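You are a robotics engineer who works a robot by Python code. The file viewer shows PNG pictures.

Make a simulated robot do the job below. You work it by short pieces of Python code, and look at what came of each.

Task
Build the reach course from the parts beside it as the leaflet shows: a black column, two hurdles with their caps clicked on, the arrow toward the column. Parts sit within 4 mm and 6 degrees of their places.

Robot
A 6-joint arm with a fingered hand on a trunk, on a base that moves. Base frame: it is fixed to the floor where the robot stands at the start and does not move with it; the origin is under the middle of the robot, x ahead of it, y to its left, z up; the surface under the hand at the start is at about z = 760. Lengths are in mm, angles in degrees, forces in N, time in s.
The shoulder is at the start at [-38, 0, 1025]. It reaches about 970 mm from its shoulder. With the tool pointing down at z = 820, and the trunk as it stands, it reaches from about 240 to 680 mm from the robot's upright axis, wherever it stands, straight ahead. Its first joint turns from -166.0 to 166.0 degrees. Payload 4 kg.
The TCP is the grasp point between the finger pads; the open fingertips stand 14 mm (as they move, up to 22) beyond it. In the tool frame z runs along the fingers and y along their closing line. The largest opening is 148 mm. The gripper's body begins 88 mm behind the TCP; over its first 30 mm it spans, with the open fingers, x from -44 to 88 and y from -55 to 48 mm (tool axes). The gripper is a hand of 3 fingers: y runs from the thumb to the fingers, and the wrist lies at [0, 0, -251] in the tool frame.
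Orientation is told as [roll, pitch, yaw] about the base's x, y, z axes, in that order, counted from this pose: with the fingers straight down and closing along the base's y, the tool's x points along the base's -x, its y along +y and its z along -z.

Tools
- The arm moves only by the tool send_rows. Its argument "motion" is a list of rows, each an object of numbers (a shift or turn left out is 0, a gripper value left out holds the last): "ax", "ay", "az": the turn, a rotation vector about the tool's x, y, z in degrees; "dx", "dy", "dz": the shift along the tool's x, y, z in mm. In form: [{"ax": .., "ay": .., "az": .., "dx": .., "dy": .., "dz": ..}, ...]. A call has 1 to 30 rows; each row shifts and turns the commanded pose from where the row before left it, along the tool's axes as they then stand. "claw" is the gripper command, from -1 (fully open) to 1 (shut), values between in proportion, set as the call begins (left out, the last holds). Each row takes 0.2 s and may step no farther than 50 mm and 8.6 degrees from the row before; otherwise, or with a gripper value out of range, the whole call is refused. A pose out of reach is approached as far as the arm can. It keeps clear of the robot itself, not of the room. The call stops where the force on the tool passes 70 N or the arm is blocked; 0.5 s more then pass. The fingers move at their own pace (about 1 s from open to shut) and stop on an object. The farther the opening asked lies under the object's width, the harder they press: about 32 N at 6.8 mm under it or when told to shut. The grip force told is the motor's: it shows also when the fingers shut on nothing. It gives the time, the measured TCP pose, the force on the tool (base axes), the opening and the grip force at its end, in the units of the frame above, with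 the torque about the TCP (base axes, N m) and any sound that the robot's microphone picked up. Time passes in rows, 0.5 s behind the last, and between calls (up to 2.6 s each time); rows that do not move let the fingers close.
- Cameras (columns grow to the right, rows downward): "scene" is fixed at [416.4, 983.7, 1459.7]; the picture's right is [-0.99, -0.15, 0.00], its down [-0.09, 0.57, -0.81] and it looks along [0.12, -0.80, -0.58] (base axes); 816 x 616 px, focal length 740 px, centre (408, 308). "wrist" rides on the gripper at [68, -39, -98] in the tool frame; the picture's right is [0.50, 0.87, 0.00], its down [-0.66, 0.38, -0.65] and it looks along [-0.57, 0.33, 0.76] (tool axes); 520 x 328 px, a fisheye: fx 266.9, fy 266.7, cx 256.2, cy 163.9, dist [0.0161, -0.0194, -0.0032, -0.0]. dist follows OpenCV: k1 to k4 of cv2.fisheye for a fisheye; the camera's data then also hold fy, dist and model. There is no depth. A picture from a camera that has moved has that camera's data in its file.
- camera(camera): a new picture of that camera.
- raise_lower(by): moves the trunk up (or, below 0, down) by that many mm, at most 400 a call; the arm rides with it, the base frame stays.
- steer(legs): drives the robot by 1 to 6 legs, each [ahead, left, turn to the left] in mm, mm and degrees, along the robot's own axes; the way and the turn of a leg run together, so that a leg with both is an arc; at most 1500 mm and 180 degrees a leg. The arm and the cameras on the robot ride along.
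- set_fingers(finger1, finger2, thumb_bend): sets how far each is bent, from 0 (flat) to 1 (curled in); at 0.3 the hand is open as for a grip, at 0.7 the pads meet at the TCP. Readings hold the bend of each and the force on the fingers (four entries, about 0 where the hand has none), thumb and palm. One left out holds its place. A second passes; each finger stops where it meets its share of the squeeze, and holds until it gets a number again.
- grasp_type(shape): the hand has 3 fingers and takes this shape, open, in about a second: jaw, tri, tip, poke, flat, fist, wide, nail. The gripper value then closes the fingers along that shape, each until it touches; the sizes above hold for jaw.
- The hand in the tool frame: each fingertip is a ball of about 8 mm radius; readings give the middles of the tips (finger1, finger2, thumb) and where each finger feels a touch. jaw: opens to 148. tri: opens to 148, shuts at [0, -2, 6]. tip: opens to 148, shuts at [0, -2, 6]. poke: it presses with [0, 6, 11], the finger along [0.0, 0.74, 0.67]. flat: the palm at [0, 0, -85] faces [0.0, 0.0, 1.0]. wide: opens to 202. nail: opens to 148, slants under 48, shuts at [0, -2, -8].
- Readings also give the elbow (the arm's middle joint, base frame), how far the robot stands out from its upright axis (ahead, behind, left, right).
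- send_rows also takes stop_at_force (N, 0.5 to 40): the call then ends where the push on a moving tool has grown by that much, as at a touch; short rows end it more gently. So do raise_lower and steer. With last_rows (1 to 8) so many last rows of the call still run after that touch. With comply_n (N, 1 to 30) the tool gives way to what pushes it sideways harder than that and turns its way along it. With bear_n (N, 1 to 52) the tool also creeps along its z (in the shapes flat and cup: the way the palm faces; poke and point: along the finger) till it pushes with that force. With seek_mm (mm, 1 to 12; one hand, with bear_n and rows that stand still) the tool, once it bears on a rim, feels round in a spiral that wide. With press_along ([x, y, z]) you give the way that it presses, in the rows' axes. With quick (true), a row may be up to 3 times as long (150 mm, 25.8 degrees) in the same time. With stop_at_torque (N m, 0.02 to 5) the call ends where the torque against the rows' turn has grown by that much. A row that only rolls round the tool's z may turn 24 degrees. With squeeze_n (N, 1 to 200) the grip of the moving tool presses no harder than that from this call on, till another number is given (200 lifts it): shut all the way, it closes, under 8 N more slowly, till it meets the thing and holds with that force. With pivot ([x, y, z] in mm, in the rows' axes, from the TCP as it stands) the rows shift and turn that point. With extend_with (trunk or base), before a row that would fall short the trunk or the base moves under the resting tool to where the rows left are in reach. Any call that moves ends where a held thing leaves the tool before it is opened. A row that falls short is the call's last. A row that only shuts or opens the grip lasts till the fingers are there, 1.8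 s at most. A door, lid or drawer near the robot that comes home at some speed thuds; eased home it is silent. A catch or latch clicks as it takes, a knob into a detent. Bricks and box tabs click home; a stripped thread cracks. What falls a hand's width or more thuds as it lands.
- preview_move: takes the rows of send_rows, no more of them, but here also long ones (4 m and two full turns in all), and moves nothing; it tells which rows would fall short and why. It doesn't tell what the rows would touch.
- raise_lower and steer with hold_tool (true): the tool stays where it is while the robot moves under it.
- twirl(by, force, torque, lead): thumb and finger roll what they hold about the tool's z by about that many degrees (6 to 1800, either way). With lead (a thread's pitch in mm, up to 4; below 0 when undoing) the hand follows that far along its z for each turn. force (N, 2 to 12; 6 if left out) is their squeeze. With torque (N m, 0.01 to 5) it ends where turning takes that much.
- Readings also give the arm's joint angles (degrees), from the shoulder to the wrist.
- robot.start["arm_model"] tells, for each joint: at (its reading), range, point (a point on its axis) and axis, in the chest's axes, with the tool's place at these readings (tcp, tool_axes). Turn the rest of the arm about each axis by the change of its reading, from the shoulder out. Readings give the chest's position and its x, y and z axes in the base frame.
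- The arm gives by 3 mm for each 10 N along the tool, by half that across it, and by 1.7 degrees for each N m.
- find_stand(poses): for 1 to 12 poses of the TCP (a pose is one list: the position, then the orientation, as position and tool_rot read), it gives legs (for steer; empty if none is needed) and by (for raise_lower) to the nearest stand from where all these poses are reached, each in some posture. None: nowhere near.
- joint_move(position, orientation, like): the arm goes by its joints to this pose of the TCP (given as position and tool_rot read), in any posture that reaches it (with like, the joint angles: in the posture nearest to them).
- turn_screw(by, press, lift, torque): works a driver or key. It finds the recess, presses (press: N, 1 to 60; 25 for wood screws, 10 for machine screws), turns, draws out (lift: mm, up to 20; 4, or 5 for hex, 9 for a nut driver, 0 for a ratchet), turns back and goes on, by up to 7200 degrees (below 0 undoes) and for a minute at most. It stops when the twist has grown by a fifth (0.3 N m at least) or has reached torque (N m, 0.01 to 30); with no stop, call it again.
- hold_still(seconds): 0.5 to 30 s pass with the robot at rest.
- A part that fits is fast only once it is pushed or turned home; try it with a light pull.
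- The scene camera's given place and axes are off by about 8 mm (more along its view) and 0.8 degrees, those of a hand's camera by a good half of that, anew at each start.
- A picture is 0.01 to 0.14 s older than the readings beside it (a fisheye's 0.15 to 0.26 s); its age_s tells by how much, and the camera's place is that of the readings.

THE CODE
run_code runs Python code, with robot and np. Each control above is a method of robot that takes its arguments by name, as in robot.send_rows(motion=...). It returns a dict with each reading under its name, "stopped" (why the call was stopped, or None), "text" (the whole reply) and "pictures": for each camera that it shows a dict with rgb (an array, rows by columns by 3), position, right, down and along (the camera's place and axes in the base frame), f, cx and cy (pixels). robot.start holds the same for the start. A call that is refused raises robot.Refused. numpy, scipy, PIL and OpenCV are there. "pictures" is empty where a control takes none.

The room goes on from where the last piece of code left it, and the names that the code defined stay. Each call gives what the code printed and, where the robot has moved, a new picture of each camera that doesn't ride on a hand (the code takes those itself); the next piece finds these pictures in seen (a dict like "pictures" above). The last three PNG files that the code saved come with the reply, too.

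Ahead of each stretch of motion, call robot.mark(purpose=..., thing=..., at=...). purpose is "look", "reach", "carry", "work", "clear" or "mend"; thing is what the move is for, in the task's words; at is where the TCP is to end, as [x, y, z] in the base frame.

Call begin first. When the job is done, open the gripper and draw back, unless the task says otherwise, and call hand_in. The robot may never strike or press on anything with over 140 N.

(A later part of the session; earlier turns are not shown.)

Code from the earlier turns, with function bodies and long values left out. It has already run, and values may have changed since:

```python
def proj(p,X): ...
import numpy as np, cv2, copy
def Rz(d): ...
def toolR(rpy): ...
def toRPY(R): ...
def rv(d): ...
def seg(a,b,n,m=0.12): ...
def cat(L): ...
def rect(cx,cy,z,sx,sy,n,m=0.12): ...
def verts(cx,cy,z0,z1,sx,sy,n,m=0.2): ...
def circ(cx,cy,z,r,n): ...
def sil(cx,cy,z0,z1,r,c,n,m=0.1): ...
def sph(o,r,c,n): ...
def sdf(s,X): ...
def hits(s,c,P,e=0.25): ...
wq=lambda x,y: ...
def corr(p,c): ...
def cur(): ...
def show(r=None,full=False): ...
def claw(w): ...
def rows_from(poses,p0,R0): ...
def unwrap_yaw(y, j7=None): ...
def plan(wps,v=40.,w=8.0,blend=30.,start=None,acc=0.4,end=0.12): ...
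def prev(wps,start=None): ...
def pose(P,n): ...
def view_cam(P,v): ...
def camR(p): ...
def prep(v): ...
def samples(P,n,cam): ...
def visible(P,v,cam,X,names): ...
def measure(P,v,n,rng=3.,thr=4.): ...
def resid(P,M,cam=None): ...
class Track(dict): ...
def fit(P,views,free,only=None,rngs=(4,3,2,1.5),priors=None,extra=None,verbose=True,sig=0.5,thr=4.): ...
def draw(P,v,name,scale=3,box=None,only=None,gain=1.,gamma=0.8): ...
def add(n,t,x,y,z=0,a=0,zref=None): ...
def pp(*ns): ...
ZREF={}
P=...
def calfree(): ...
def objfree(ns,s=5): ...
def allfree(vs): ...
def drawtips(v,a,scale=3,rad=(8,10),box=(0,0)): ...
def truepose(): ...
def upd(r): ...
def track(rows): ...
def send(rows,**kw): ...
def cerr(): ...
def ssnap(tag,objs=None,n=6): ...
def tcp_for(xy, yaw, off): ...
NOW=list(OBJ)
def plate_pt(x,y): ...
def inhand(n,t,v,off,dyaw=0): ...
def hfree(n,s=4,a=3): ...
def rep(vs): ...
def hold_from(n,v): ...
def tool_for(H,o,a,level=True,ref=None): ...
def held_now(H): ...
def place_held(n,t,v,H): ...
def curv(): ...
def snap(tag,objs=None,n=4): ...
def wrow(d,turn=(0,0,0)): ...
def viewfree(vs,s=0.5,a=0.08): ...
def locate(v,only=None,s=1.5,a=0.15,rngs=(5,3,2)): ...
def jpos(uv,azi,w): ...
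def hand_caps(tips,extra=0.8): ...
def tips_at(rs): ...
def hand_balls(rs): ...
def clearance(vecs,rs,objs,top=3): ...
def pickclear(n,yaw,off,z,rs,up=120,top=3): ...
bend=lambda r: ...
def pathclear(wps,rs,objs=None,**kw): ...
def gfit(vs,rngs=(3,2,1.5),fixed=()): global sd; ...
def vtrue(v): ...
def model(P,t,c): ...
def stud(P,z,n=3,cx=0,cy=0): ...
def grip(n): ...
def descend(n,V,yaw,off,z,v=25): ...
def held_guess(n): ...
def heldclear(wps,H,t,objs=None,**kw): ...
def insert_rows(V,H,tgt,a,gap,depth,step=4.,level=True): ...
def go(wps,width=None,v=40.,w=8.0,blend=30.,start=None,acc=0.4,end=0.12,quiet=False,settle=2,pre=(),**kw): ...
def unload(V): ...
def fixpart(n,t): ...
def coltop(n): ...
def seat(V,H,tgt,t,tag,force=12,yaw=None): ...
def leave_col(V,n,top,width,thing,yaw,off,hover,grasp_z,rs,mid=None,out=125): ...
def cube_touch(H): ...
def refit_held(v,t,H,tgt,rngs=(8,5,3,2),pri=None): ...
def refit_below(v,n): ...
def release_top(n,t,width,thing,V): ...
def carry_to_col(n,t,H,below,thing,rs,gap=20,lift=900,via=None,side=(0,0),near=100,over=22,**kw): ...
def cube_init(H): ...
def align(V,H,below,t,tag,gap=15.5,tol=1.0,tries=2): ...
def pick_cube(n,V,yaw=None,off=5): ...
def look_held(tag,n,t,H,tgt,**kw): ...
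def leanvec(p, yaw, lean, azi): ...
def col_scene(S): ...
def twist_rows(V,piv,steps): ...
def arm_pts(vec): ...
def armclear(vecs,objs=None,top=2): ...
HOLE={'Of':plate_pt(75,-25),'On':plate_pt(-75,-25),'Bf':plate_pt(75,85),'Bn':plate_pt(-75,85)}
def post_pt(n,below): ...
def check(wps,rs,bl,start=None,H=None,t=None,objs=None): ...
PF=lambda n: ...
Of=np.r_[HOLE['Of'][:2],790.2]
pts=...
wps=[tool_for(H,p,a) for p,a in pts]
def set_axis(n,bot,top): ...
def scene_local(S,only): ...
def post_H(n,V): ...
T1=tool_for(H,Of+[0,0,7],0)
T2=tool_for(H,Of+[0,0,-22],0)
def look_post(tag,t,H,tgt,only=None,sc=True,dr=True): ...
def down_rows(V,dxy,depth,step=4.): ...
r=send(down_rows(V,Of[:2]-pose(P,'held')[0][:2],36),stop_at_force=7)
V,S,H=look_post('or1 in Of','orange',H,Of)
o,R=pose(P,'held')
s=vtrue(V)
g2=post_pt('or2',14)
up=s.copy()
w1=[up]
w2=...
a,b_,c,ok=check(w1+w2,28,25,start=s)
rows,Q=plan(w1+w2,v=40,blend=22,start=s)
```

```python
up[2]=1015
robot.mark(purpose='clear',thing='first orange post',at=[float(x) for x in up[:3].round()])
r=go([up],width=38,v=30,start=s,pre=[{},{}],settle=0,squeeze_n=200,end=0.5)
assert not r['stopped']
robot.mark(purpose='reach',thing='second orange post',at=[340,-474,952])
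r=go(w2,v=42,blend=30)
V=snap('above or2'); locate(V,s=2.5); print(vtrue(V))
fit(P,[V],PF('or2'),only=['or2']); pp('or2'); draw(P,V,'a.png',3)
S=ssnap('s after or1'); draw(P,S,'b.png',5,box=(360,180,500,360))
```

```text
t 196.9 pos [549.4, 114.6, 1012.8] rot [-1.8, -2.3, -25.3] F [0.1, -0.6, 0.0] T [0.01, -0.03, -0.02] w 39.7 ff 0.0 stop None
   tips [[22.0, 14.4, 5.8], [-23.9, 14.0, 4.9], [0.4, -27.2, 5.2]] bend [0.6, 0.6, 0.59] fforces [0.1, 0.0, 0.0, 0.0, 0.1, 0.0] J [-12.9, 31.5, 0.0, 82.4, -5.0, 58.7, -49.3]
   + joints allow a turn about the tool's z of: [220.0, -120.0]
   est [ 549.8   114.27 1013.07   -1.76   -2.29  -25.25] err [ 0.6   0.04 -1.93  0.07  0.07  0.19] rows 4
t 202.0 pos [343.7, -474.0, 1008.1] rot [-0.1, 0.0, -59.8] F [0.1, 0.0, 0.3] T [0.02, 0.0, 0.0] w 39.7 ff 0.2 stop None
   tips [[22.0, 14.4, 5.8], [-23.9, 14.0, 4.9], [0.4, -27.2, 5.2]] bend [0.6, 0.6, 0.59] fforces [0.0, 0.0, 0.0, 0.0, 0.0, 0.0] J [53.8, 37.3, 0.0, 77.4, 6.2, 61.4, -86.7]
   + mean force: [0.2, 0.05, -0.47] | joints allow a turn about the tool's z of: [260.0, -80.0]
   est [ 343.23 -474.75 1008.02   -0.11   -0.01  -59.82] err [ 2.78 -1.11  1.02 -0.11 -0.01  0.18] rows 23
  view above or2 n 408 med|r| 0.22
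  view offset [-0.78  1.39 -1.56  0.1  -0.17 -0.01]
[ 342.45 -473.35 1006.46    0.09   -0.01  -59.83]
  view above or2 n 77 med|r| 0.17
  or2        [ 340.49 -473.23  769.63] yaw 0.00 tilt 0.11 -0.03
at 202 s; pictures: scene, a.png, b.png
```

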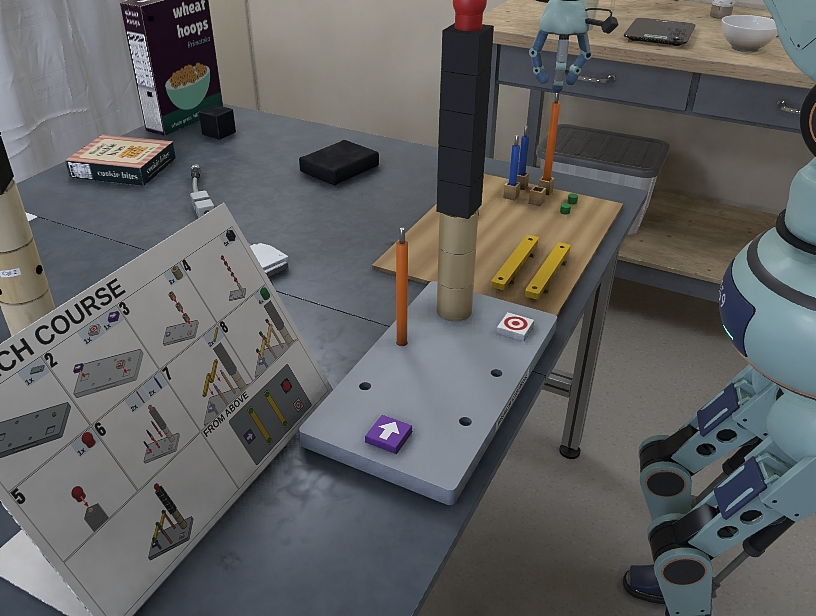

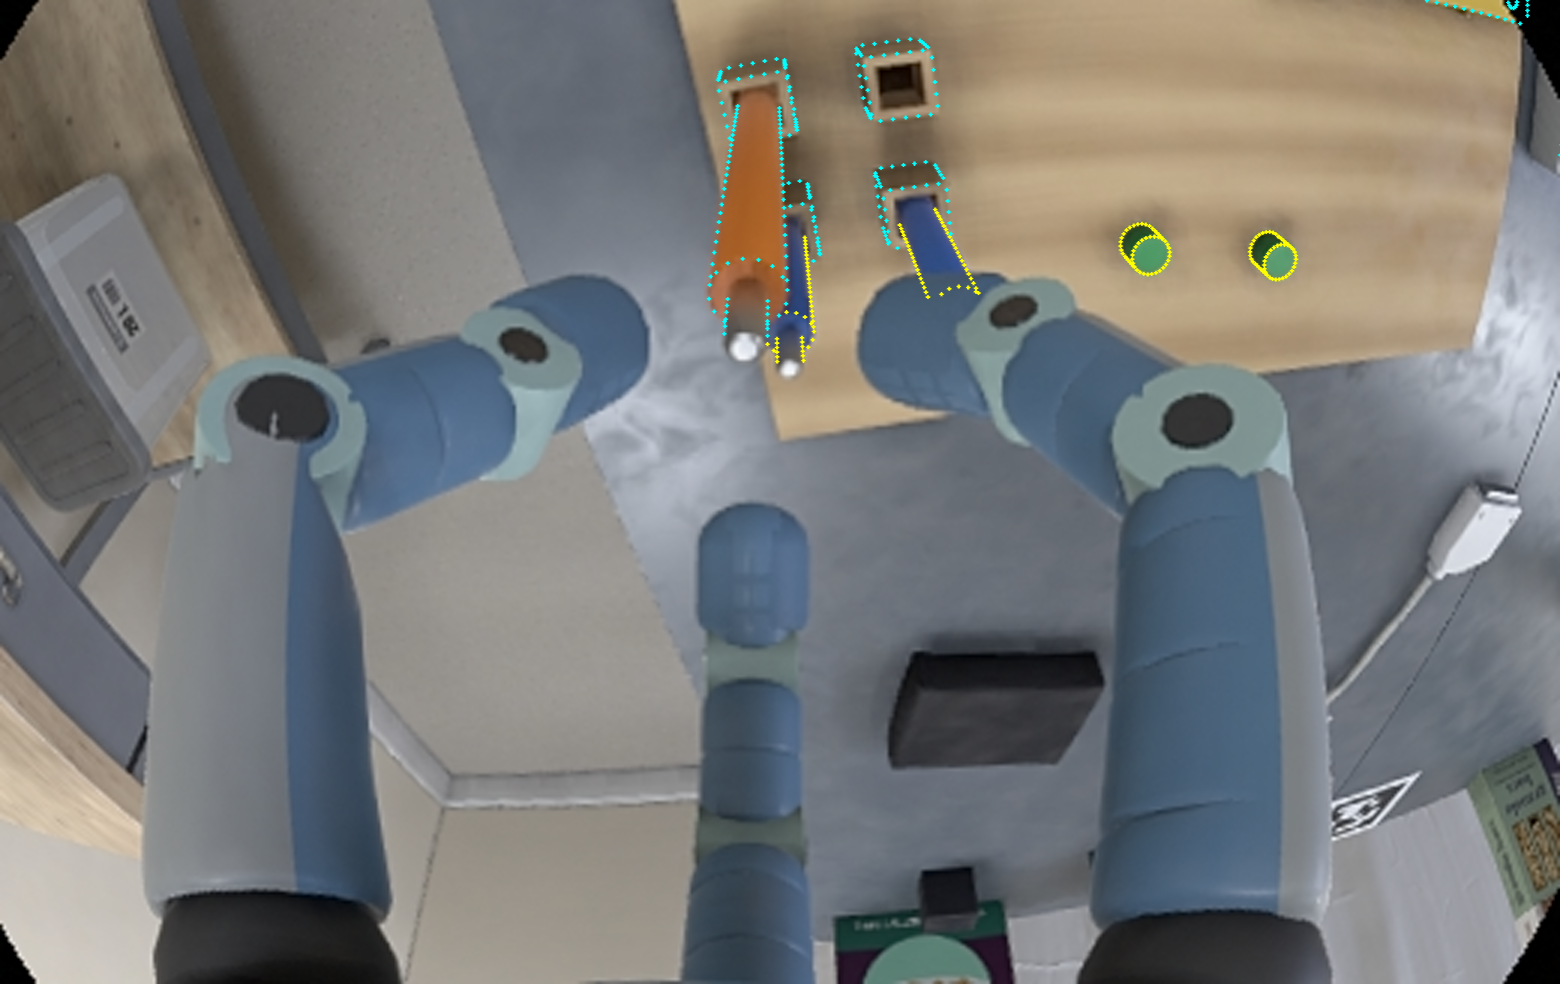

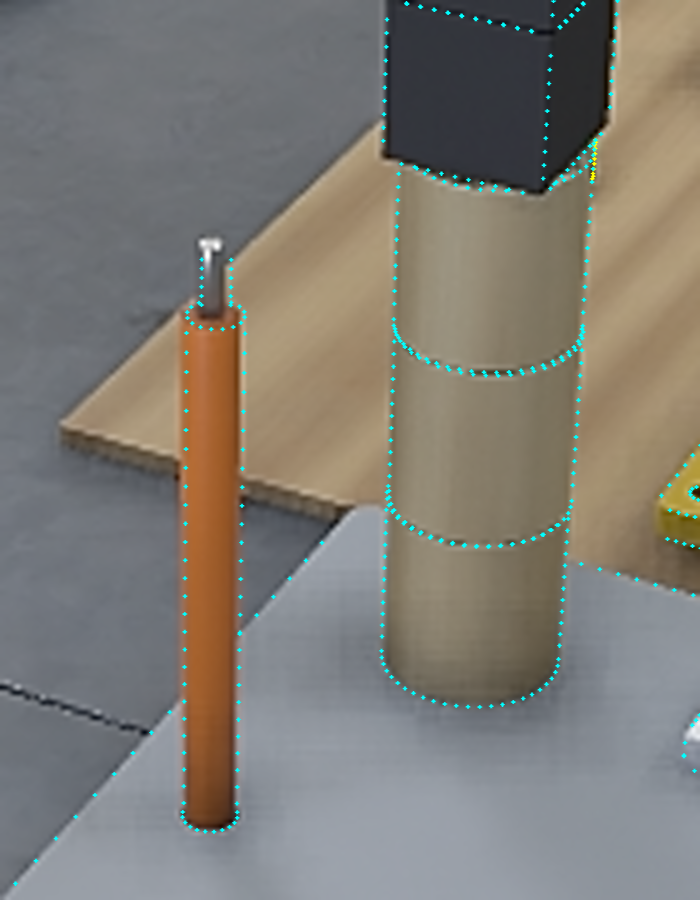

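```python
def pick_post(n,V,yaw,below=14,lean=0,azi=0):
    TP=leanvec(post_pt(n,below),yaw,lean,azi); s=vtrue(V); mid=TP.copy(); mid[2]=s[2]-16
    a,b_,c,ok=check([mid,TP],24,6,start=s); assert ok and a[0][0]>4
    r=go([mid,TP],width=32,v=25,blend=6,start=s,settle=0)
    assert not r['stopped'] and np.linalg.norm(r['contact_force'])<3
    r=grip(25); assert 9<r['grip_width']<16
    V=snap(n+' gripped'); locate(V,only=[k for k in NOW if k!=n])
    fit(P,[V],{**PF(n),n+'.z':1},only=[n]); pp(n); H=hold_from(n,V); print(H[0]); return V,H
P['or2.z']=770.5
V,H=pick_post('or2',V,-60)
NOW.remove('or2'); s=vtrue(V); o=pose(P,'or2')[0]; H=(H[0],toolR(s[3:]).T@np.eye(3))
On=np.r_[HOLE['On'][:2],790.2]
pts=[([o[0],o[1],o[2]+62],0),([335,-200,838],12),([335,20,838],25),([362,115,836],33),([On[0],On[1],812],35)]
wps=[tool_for(H,p,a) for p,a in pts]
a,b_,c,ok=check(wps,12,18,start=s,H=H,t='orange',objs=[n for n in NOW if n!='hor2'])
draw(P,V,'a.png',2)
```

```text
hand [(-47.9, 'wrist', 'or2'), (82.4, 'f2', 'bl2'), (98.5, 'f2', 'bl1')] | arm [(-53.9, 'or2'), (303.0, 'bl2')] | held None | would fall short: row 10, 11, 12, 13, 14, 15, 16, 17, 18, 19, 20, 21 (row 10: joint 5 at its end (1 is at the shoulder); short by 30.0 mm and 0.0 degrees; no clear posture reaches the last pose from here; with extend_with the robot looks for a place from which the rows are in reach)
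Traceback (most recent call last):
  File "code99", line 10, in <module>
    V,H=pick_post('or2',V,-60)
        ~~~~~~~~~^^^^^^^^^^^^^
  File "code99", line 3, in pick_post
    a,b_,c,ok=check([mid,TP],24,6,start=s); assert ok and a[0][0]>4
                                                   ^^^^^^^^^^^^^^^^
AssertionError
at 202 s; pictures: scene
```

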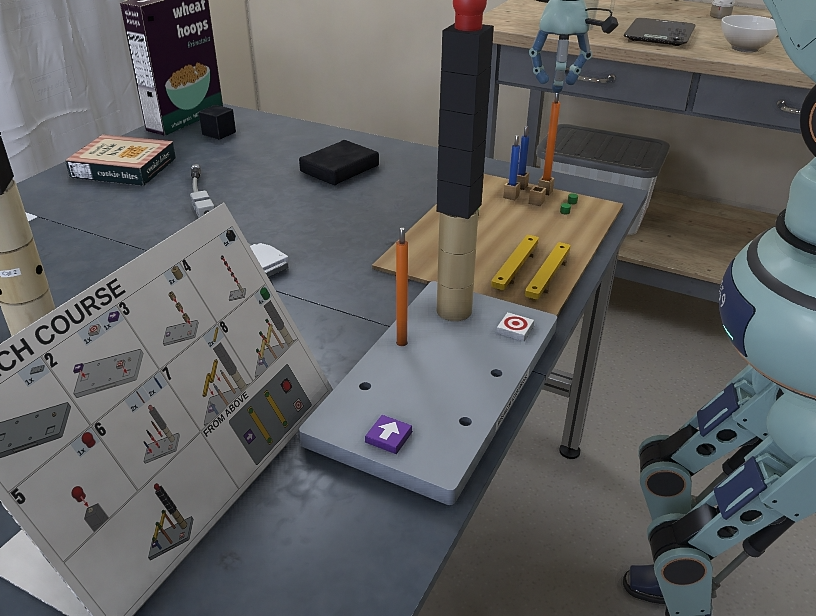

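```python
for n in ('or2','bl1','bl2'): P[n+'.z']=1.0
P['blue.h']=P['blue.h']-0.9
print(ZREF, post_pt('or2',14), post_pt('bl1',14))
V,H=pick_post('or2',V,-60)
NOW.remove('or2'); s=vtrue(V); o=pose(P,'or2')[0]; H=(H[0],toolR(s[3:]).T@np.eye(3))
On=np.r_[HOLE['On'][:2],790.2]
pts=[([o[0],o[1],o[2]+62],0),([335,-200,838],12),([335,20,838],25),([362,115,836],33),([On[0],On[1],812],35)]
wps=[tool_for(H,p,a) for p,a in pts]
a,b_,c,ok=check(wps,12,18,start=s,H=H,t='orange',objs=[n for n in NOW if n!='hor2'])
draw(P,V,'a.png',2)
```

```text
{'target': 'zb', 'arrow': 'zb', 'cubeFL': 'zb', 'cubeFR': 'zb', 'cubeMid': 'zb', 'cubeBack': 'zb', 'cubeFar': 'zb', 'cylF': 'zb', 'cylBack': 'zb', 'cylFar': 'zb', 'knob': 'zb', 'cap1': 'zb', 'cap2': 'zb', 'cap3': 'zb', 'cap4': 'zb', 'or1': 'zb', 'hor1': 'zb', 'or2': 'zb', 'hor2': 'zb', 'bl1': 'zb', 'hbl1': 'zb', 'bl2': 'zb', 'hbl2': 'zb', 'barA': 'zbar', 'barB': 'zbar'} [ 340.41 -473.56  947.17] [ 409.6  -438.73  867.29]
hand [(6.1, 'th', 'or2'), (41.4, 'f2', 'bl2'), (66.9, 'f2', 'bl1')] | arm [(174.5, 'or2'), (258.6, 'bl2')] | held None | every row is in reach
t 203.5 pos [338.9, -474.7, 955.3] rot [-0.1, 0.0, -59.8] F [-0.8, -1.1, -0.3] T [-0.06, 0.0, -0.02] w 31.4 ff 0.1 stop None
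   tips [[20.6, 11.8, 6.3], [-20.2, 11.9, 5.6], [-0.5, -24.1, 6.6]] bend [0.61, 0.61, 0.61] fforces [0.0, 0.0, 0.0, 0.0, 0.1, 0.0] J [53.6, 40.9, 0.0, 80.3, 6.7, 54.9, -87.4]
   + joints allow a turn about the tool's z of: [260.0, -80.0]
   est [ 338.52 -475.11  954.82   -0.11    0.03  -59.84] err [-1.89 -1.55  2.14 -0.11  0.03  0.16] rows 5
t 205.1 pos [338.9, -474.6, 954.8] rot [-0.1, 0.0, -59.8] F [-0.7, 1.4, 0.6] T [0.04, -0.03, 0.0] w 13.1 ff 25.3 stop None
   tips [[11.3, 7.1, 4.5], [-10.7, 6.2, 4.7], [0.7, -11.3, 3.9]] bend [0.67, 0.68, 0.67] fforces [23.5, 21.8, 0.1, 0.1, 22.0, 0.0] J [53.6, 40.9, 0.0, 80.3, 6.7, 54.8, -87.5]
   + mean force: [-0.1, 0.14, -0.1] | touch: [[7.7, 4.2, 5.3], [-5.7, 4.1, 5.0], [1.2, -7.1, 4.0]] | joints allow a turn about the tool's z of: [260.0, -80.0]
  view or2 gripped n 271 med|r| 0.16
  view offset [ 0.54  0.78 -0.85 -0.1  -0.03 -0.07]
  view or2 gripped n 62 med|r| 0.20
  or2        [ 339.45 -473.98  770.99] yaw 0.00 tilt -0.43 0.17
[  0.22   0.88 182.63]
hand [(55.9, 'f2', 'bl2'), (57.8, 'f2', 'c5'), (59.8, 'f2', 'c6')] | arm [(77.3, 'knobT'), (79.3, 'c8')] | held [(34.5, 'hor1'), (35.1, 'hbl2'), (36.9, 'target2')] | every row is in reach
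at 205 s; pictures: scene, a.png
```

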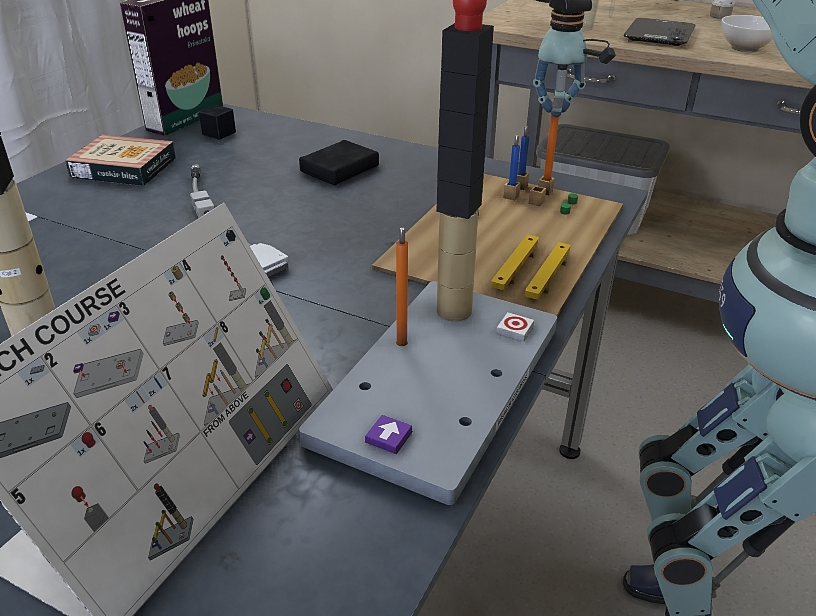

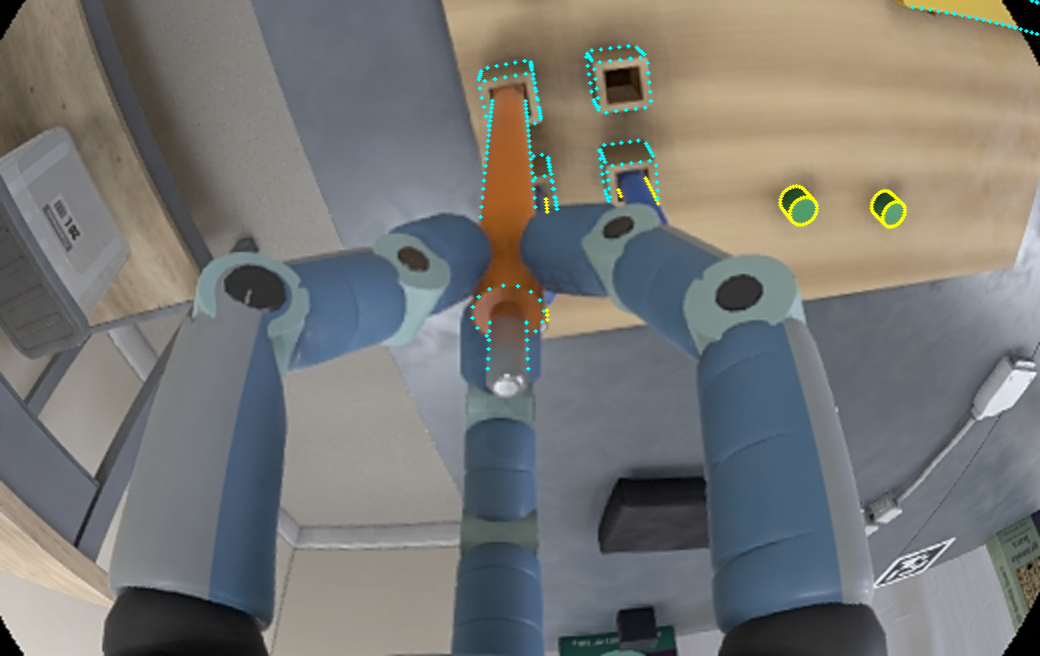

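```python
wps[-1]=tool_for(H,On+[0,0,14],35)
robot.mark(purpose='carry',thing='second orange post to its hole',at=[409,162,954])
r=go(wps,v=34,blend=18,start=s,acc=0.3,settle=3)
V,S,H=look_post('or2 over On','orange',H,On)
```

```text
t 210.9 pos [412.3, 160.0, 988.3] rot [0.0, 0.0, -24.9] F [-0.4, -0.7, -0.1] T [0.04, -0.01, -0.02] w 12.8 ff 24.9 stop None
   tips [[11.3, 7.1, 4.5], [-10.7, 6.2, 4.7], [0.7, -11.3, 3.9]] bend [0.67, 0.68, 0.67] fforces [24.8, 21.8, 0.1, 0.0, 19.7, 0.0] J [-21.0, 18.5, 0.0, 110.9, -3.5, 44.2, -41.8]
   + mean force: [-0.19, 0.06, -0.3] | touch: [[8.2, 5.3, 5.1], [-6.2, 5.0, 5.4], [0.9, -5.6, 4.3]] | joints allow a turn about the tool's z of: [210.0, -130.0]
   est [412.3  160.29 988.55   0.01   0.   -24.84] err [ 3.28 -1.08  1.72  0.13  0.06  0.07] rows 25
  view or2 over On n 596 med|r| 0.15
  view offset [-1.75 -1.11 -0.23  0.09  0.01 -0.04]
  view or2 over On n 80 med|r| 0.13
  view s or2 over On n 86 med|r| 0.18
  held       [410.08 157.46 806.35] yaw 0.00 tilt -1.22 0.06
  off [ 0.88 -4.38 16.15] in tool [ -0.46  -2.03 181.98]
at 211 s; pictures: scene, a.png, b.png
```

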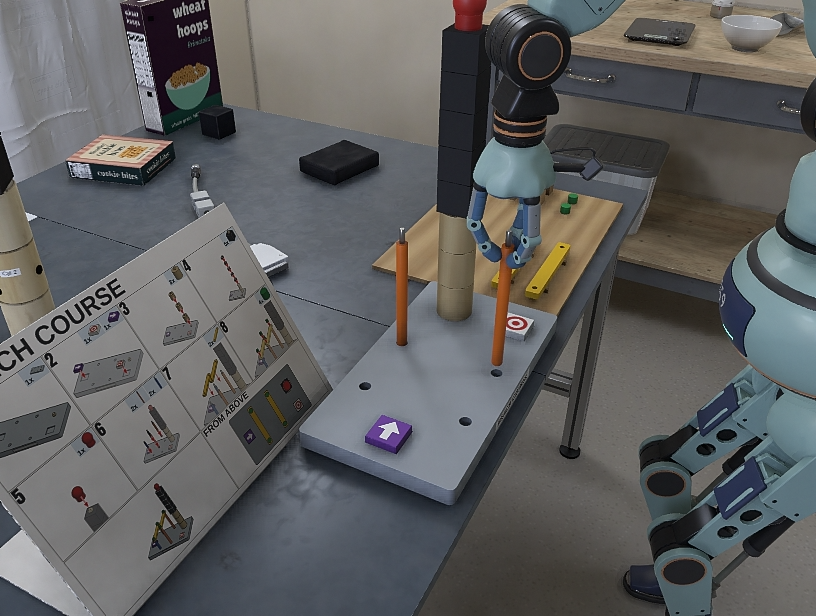

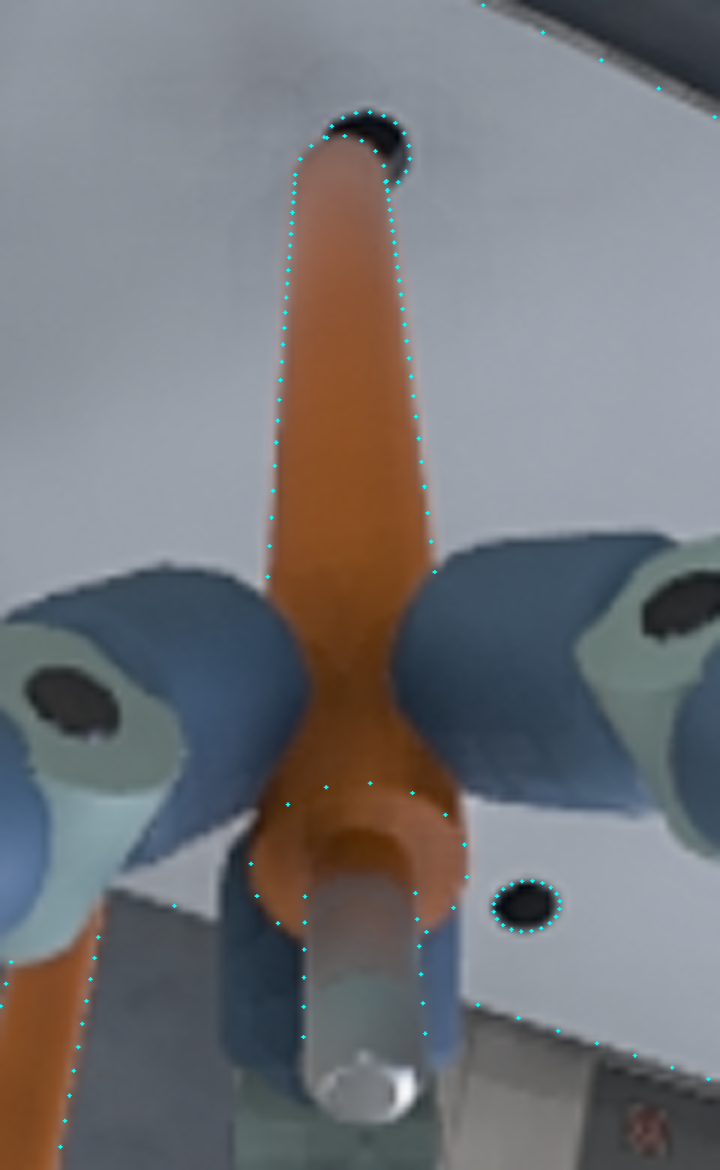

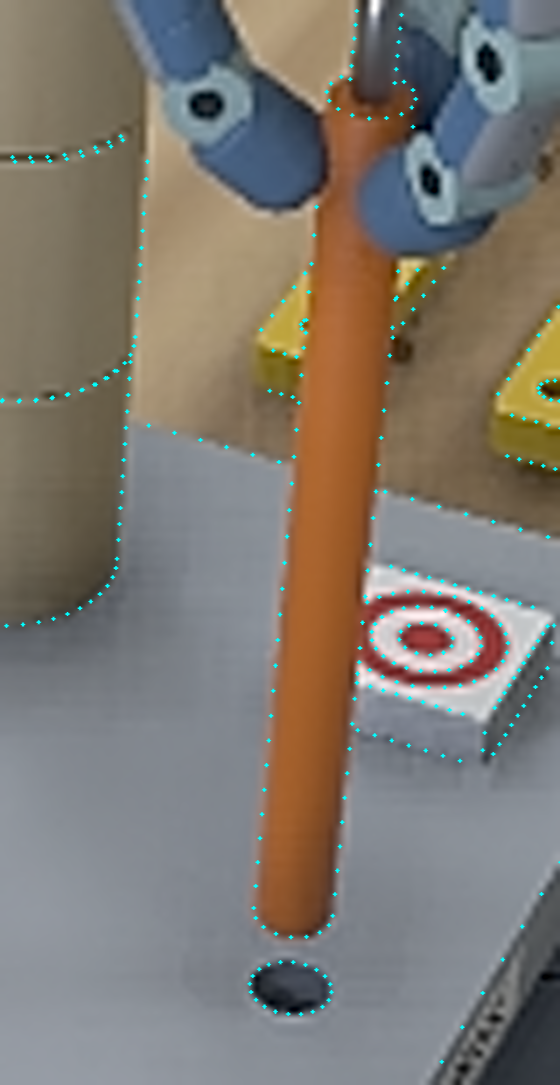

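```python
def seat_post(V,H,tgt,t,name,gap=5,tol=0.8):
    for i in range(3):
        e=pose(P,'held')[0]-tgt
        if np.hypot(*e[:2])<tol and np.hypot(P['held.rx'],P['held.ry'])<1.3: break
        g=max(2.5,min(gap,e[2]-2))
        r=go([tool_for(H,tgt+[0,0,g],0)],v=8,w=1.5,acc=0.6,end=0.3,start=vtrue(V),settle=3,quiet=True); assert not r['stopped']
        V,S,H=look_post(name+' near %d'%i,t,H,tgt)
    e=pose(P,'held')[0]-tgt
    assert np.hypot(*e[:2])<tol+0.3
    r=send(down_rows(V,-e[:2],e[2]+28),stop_at_force=7); show(r)
    V,S,H=look_post(name+' in',t,H,tgt); return V,S,H
V,S,H=seat_post(V,H,On,'orange','or2')
```

```text
view or2 near 0 n 544 med|r| 0.16
  view offset [-0.28  0.85 -0.88  0.08  0.09 -0.04]
  view or2 near 0 n 81 med|r| 0.18
  view s or2 near 0 n 85 med|r| 0.19
  held       [409.62 162.11 795.52] yaw 0.00 tilt 0.01 0.20
  off [0.42 0.28 5.32] in tool [ -0.55  -2.03 181.94]
t 214.7 pos [409.1, 160.6, 952.6] rot [1.1, 0.5, -24.8] F [1.1, -0.4, 1.4] T [-0.05, -0.02, -0.02] w 13.5 ff 25.1 stop stopped in row 9: the force on the tool changed by as much as was asked; the commanded pose now lies on the row's line, as far along as the tool got
   tips [[11.3, 7.1, 4.5], [-10.7, 6.2, 4.7], [0.7, -11.3, 3.9]] bend [0.67, 0.68, 0.67] fforces [26.2, 23.6, 0.1, 0.0, 20.5, 0.0] J [-20.3, 22.0, 0.0, 112.7, -1.9, 38.6, -43.5]
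   + touch: [[7.7, 4.8, 5.0], [-6.8, 4.7, 5.2], [0.7, -5.7, 4.7]] | joints allow a turn about the tool's z of: [210.0, -130.0] | stopped in row 9: the force on the tool changed by as much as was asked; the commanded pose now lies on the row's line, as far along as the tool got
  view or2 in n 561 med|r| 0.15
  view offset [-0.57 -0.6  -0.48  0.1   0.06 -0.07]
  view or2 in n 66 med|r| 0.17
  view s or2 in n 72 med|r| 0.13
  held       [408.8  161.55 770.19] yaw 0.00 tilt -0.21 0.03
  off [ -0.4   -0.29 -20.01] in tool [ -1.2   -2.43 181.6 ]
at 215 s; pictures: scene, a.png, b.png
```

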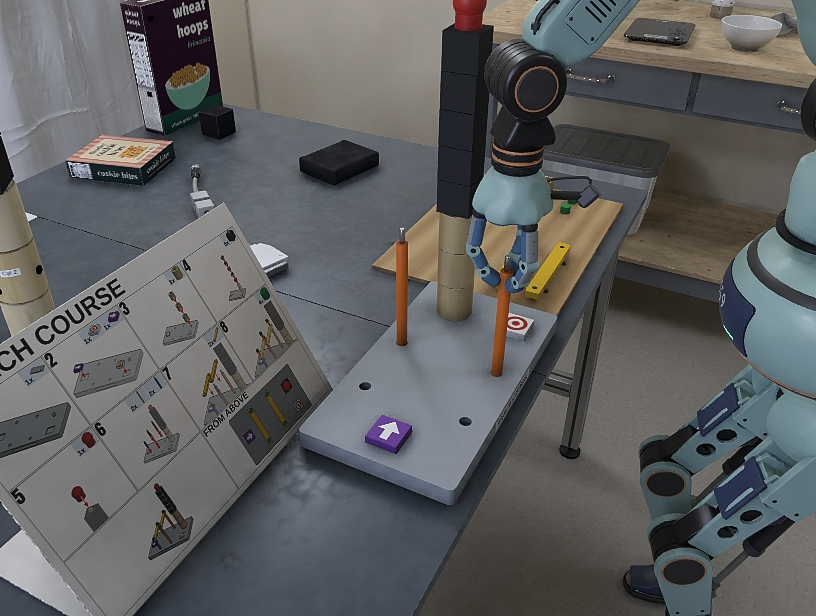

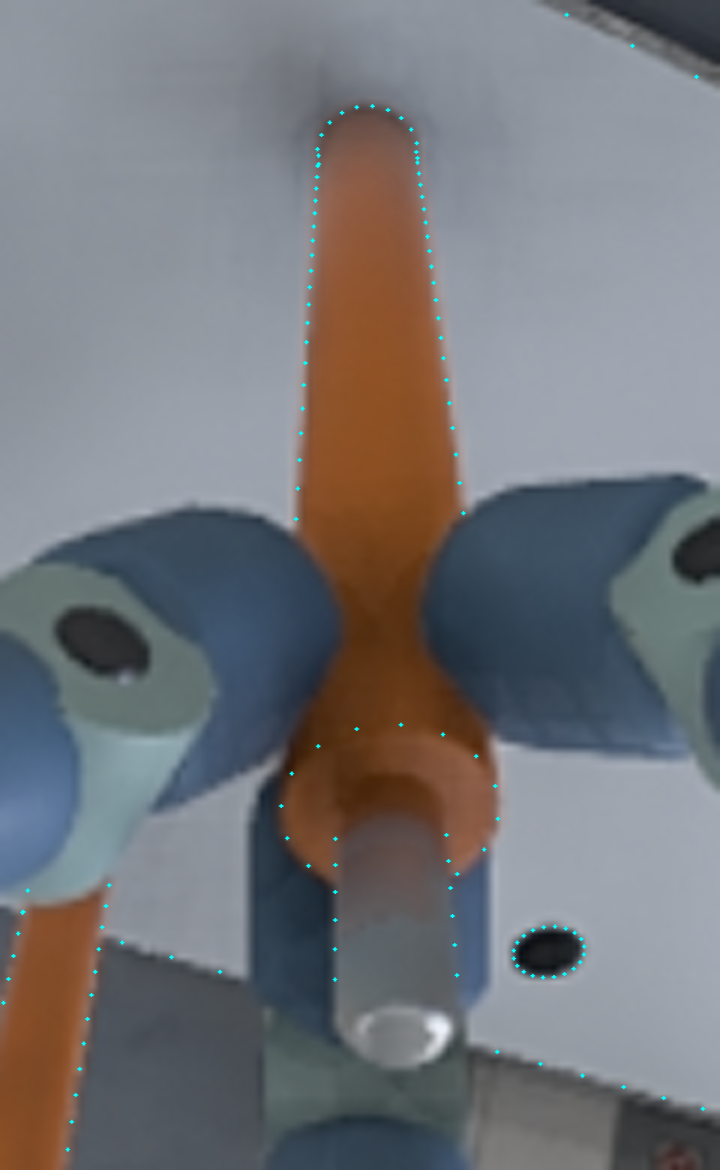

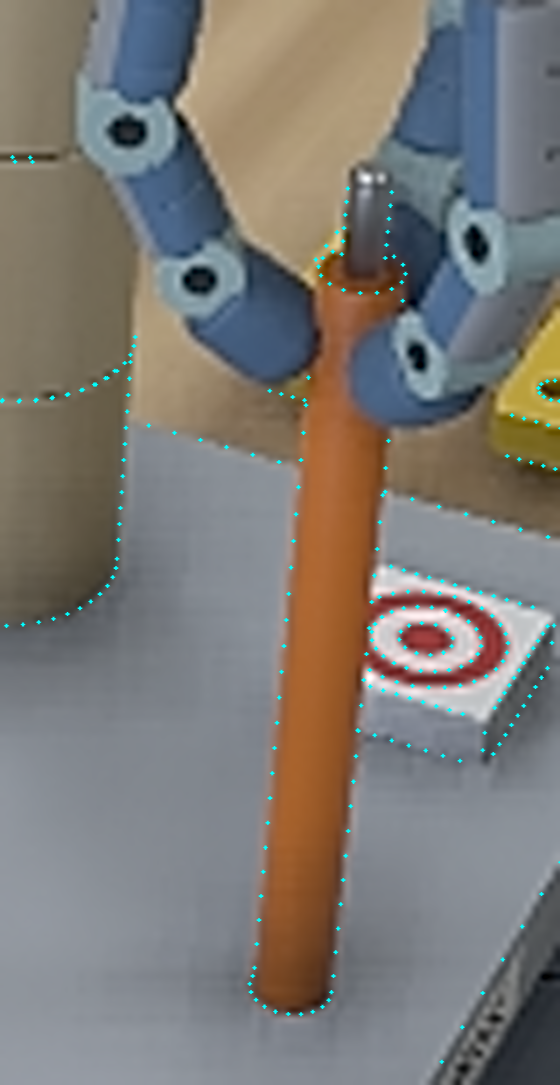

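```python
def leave_post(V,name,t,thing,nxt,nthing,wps,zup,dxy=(0,0),bl=30):
    o,R=pose(P,'held'); add(name,t,*o,0.); P[name+'.rx']=0.;P[name+'.ry']=0.; NOW.append(name)
    s=vtrue(V); up=s.copy(); up[2]=zup; up[:2]+=dxy
    a,b_,c,ok=check([up],27,5,start=s); assert ok and a[0][0]>5,a
    a,b_,c,ok=check(wps,27,bl,start=up); assert ok and a[0][0]>12 and b_[0][0]>20
    robot.mark(purpose='clear',thing=thing,at=[float(x) for x in up[:3].round()])
    r=go([up],width=38,v=30,start=s,pre=[{},{}],settle=0,squeeze_n=200,end=0.5,quiet=True); assert not r['stopped']
    robot.mark(purpose='reach',thing=nthing,at=[float(round(x)) for x in nxt])
    return go(wps,v=42,blend=bl)
g=post_pt('bl1',14); print(g)
r=leave_post(V,'pOn','orange','second orange post',g+[0,0,5.5],'first blue post',[[358,110,1022,-28],[335,20,1022,-35],[345,-200,990,-48],[g[0],g[1],927,-55]],1015)
V=snap('above bl1'); locate(V,s=2.5); print(vtrue(V))
fit(P,[V],PF('bl1'),only=['bl1']); pp('bl1'); draw(P,V,'a.png',3)
```

```text
[ 409.6  -438.73  867.29]
hand [(7.8, 'f1', 'pOn'), (70.9, 'palm', 'c5'), (71.0, 'palm', 'c6')] | arm [(72.3, 'c8'), (78.7, 'c7')] | held None | every row is in reach
hand [(17.1, 'f2', 'bl1'), (21.7, 'f2', 'pOn'), (27.2, 'th', 'bl2')] | arm [(78.4, 'knobT'), (79.3, 'c8')] | held None | every row is in reach
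t 221.3 pos [410.6, -438.5, 928.1] rot [0.1, -0.2, -55.1] F [-0.1, -0.6, -0.6] T [0.0, -0.01, 0.02] w 39.0 ff 0.1 stop None
   tips [[23.3, 13.7, 4.5], [-23.5, 14.1, 4.7], [0.1, -25.1, 6.0]] bend [0.6, 0.6, 0.6] fforces [0.0, 0.0, 0.0, 0.0, 0.1, 0.0] J [46.0, 45.1, 0.0, 75.8, 6.0, 54.3, -84.2]
   + mean force: [0.2, -0.45, -0.08] | joints allow a turn about the tool's z of: [250.0, -80.0]
   est [ 410.2  -438.41  927.5    -0.02   -0.18  -55.07] err [ 0.6   0.32  0.5  -0.02 -0.18 -0.07] rows 18
  view above bl1 n 329 med|r| 0.17
  view offset [-0.19  0.57 -0.7   0.04 -0.04 -0.03]
[ 410.01 -437.84  926.81    0.03   -0.17  -55.11]
  view above bl1 n 69 med|r| 0.16
  bl1        [ 409.87 -438.87  770.63] yaw 0.00 tilt -0.06 -0.09
at 221 s; pictures: scene, a.png
```

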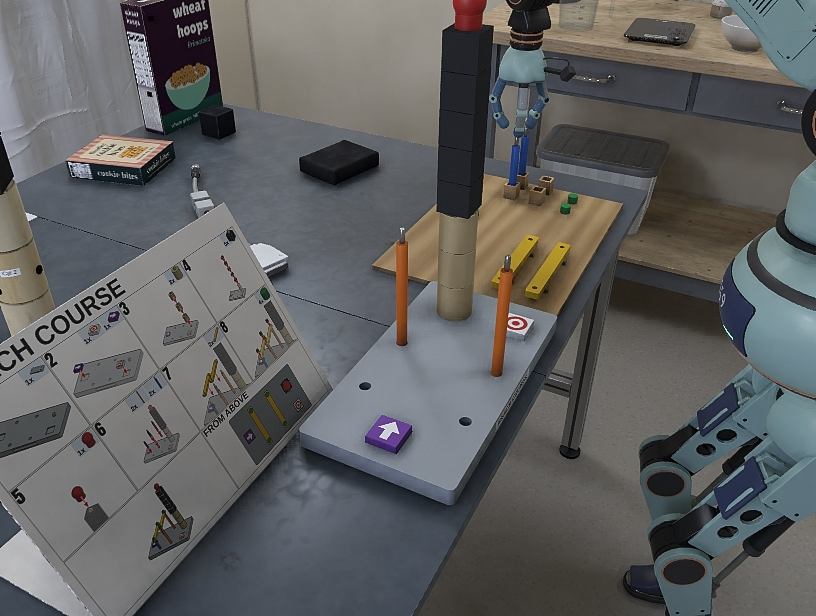

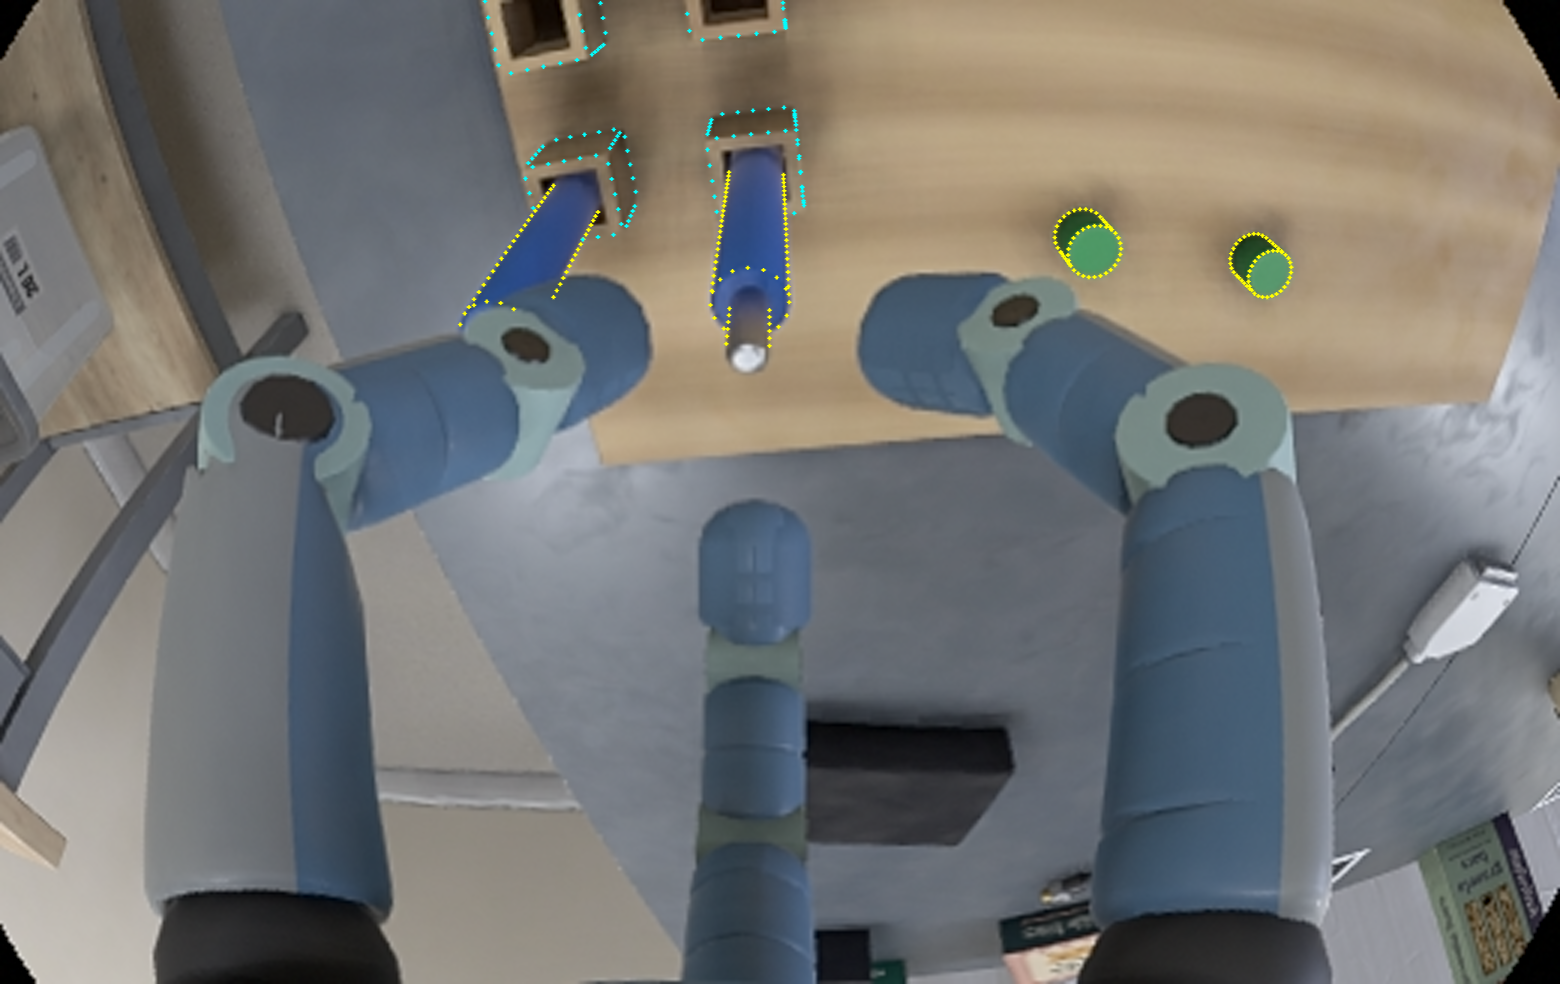

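```python
V,H=pick_post('bl1',V,-58)
NOW.remove('bl1'); s=vtrue(V); o=pose(P,'bl1')[0]; H=(H[0],toolR(s[3:]).T@np.eye(3))
Bf=np.r_[HOLE['Bf'][:2],790.2]; Bn=np.r_[HOLE['Bn'][:2],790.2]
pts=[([o[0],o[1],o[2]+62],0),([345,-200,885],10),([333,20,920],22),([352,165,922],30),([400,235,920],33),([490,245,880],33),([Bf[0]-8,Bf[1]+3,822],33),([Bf[0],Bf[1],804],33)]
wps=[tool_for(H,p,a) for p,a in pts]
a,b_,c,ok=check(wps,12,25,start=s,H=H,t='blue',objs=[n for n in NOW if n!='hbl1'])
rows,Q=plan(wps,v=36,blend=25,start=s,acc=0.3); print(len(rows)); print(np.array(Q).round(1)[[0,1,2,3,4,-8,-7,-6,-5,-4,-3,-2,-1]])
```

```text
hand [(6.1, 'f1', 'bl1'), (17.8, 'th', 'bl2'), (57.9, 'th', 'hbl1')] | arm [(174.5, 'bl1'), (180.2, 'bl2')] | held None | every row is in reach
t 222.8 pos [411.4, -440.1, 874.3] rot [0.1, 0.1, -57.9] F [0.9, 0.7, -0.3] T [-0.01, -0.02, 0.01] w 32.8 ff 0.1 stop None
   tips [[20.7, 11.8, 5.9], [-20.7, 12.0, 5.9], [0.2, -23.8, 6.6]] bend [0.62, 0.62, 0.61] fforces [0.0, 0.1, 0.0, 0.0, 0.0, 0.0] J [45.7, 50.2, 0.0, 75.4, 6.6, 49.8, -81.8]
   + joints allow a turn about the tool's z of: [250.0, -90.0]
   est [ 411.4  -439.83  874.29    0.14    0.11  -57.96] err [ 1.67 -1.06  1.5   0.14  0.11  0.04] rows 5
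t 224.1 pos [411.4, -440.2, 873.9] rot [0.1, 0.1, -57.9] F [0.6, 0.5, -0.3] T [0.03, 0.02, 0.02] w 13.2 ff 24.4 stop None
   tips [[10.9, 6.5, 5.1], [-10.1, 7.2, 4.3], [-0.5, -12.3, 4.3]] bend [0.68, 0.68, 0.66] fforces [15.8, 15.9, 0.0, 0.0, 16.3, 0.0] J [45.7, 50.3, 0.0, 75.4, 6.6, 49.7, -81.8]
   + mean force: [-0.16, 0.02, 0.15] | touch: [[7.0, 3.9, 5.4], [-7.8, 2.9, 5.0], [0.3, -8.0, 4.8]] | joints allow a turn about the tool's z of: [250.0, -90.0]
  view bl1 gripped n 256 med|r| 0.14
  view offset [-0.91  0.35 -0.34 -0.14  0.03 -0.14]
  view bl1 gripped n 45 med|r| 0.19
  bl1        [ 410.15 -439.07  770.45] yaw 0.00 tilt 0.09 -0.05
[  0.55  -0.12 103.1 ]
hand [(20.1, 'th', 'bl2'), (38.6, 'f2', 'pOn'), (44.1, 'th', 'pOf')] | arm [(79.6, 'c8'), (83.3, 'knobT')] | held [(33.1, 'pOn'), (34.0, 'hbl2'), (34.6, 'hor1')] | every row is in reach
31
[[ 410.5 -439.5  883.2    0.     0.   -58.1]
 [ 410.5 -439.5  902.5    0.     0.   -58.1]
 [ 409.  -433.9  930.2    0.     0.   -57.9]
 [ 400.5 -402.9  943.6    0.     0.   -56.6]
 [ 391.3 -369.2  951.     0.     0.   -55.2]
 [ 446.   239.9 1002.9    0.     0.   -25.1]
 [ 478.4  243.   988.2    0.     0.   -25.1]
 [ 509.3  239.9  970.8    0.     0.   -25.1]
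 [ 538.4  232.3  951.6    0.     0.   -25.1]
 [ 562.9  225.9  935.5    0.     0.   -25.1]
 [ 578.8  221.5  921.9    0.     0.   -25.1]
 [ 585.   219.4  911.     0.     0.   -25.1]
 [ 586.8  218.7  907.1    0.     0.   -25.1]]
at 224 s; pictures: scene
```

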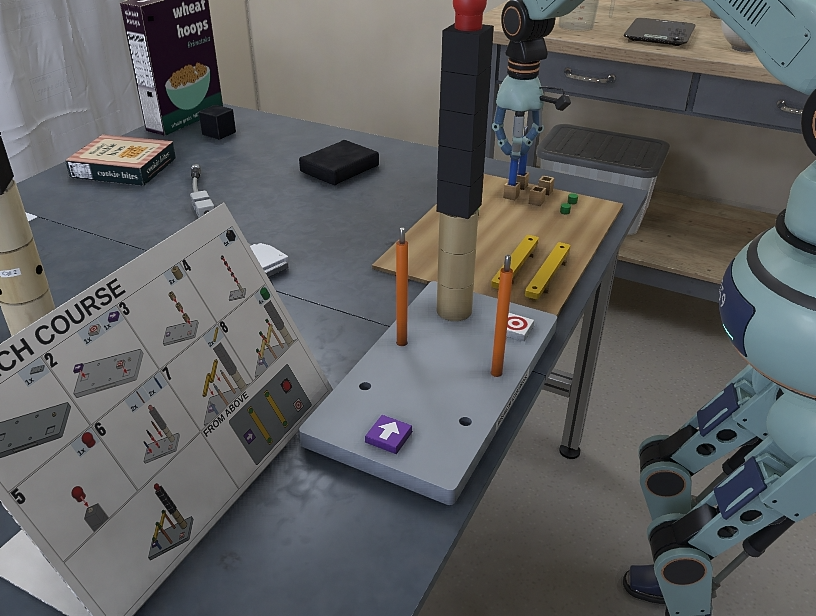

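```python
pts[0]=([o[0],o[1],o[2]+70],0); wps=[tool_for(H,p,a) for p,a in pts]
rows,Q=plan(wps,v=43,blend=22,start=s,acc=0.3); print(len(rows)); print(np.array(Q).round(1)[:4])
assert len(rows)<=28
robot.mark(purpose='carry',thing='first blue post to its hole',at=[586,219,873])
r=go(wps,v=43,blend=22,start=s,acc=0.3,settle=2)
V,S,H=look_post('bl1 over Bf','blue',H,Bf)
```

```text
27
[[ 410.5 -439.5  884.9    0.     0.   -58.1]
 [ 410.5 -439.5  907.7    0.     0.   -58.1]
 [ 408.8 -433.3  940.1    0.     0.   -57.8]
 [ 398.3 -394.9  951.9    0.     0.   -56.2]]
t 230.0 pos [584.5, 219.1, 905.7] rot [0.1, 0.2, -24.9] F [-0.7, -0.3, -0.4] T [0.01, 0.04, 0.0] w 13.7 ff 25.3 stop None
   tips [[9.9, 6.1, 5.1], [-10.5, 5.7, 5.1], [-0.5, -12.3, 4.3]] bend [0.68, 0.68, 0.66] fforces [20.8, 20.6, 0.1, 0.0, 25.0, 0.0] J [-20.0, 49.9, 0.0, 66.3, -2.6, 57.2, -43.8]
   + mean force: [0.08, 0.34, 0.11] | touch: [[7.2, 2.3, 5.0], [-6.4, 2.2, 5.6], [0.4, -8.2, 4.5]] | joints allow a turn about the tool's z of: [210.0, -120.0]
   est [585.02 219.05 906.13   0.12   0.16 -24.97] err [-1.75  0.33 -0.98  0.08  0.15  0.13] rows 27
  view bl1 over Bf n 220 med|r| 0.18
  view offset [-0.63 -1.22  0.43  0.08 -0.3  -0.17]
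  view bl1 over Bf n 71 med|r| 0.17
  view s bl1 over Bf n 71 med|r| 0.18
  held       [585.76 219.06 804.5 ] yaw 0.00 tilt 0.84 -0.35
  off [-0.48  0.14 14.3 ] in tool [ -0.58   1.13 102.06]
at 230 s; pictures: scene, a.png, b.png
```

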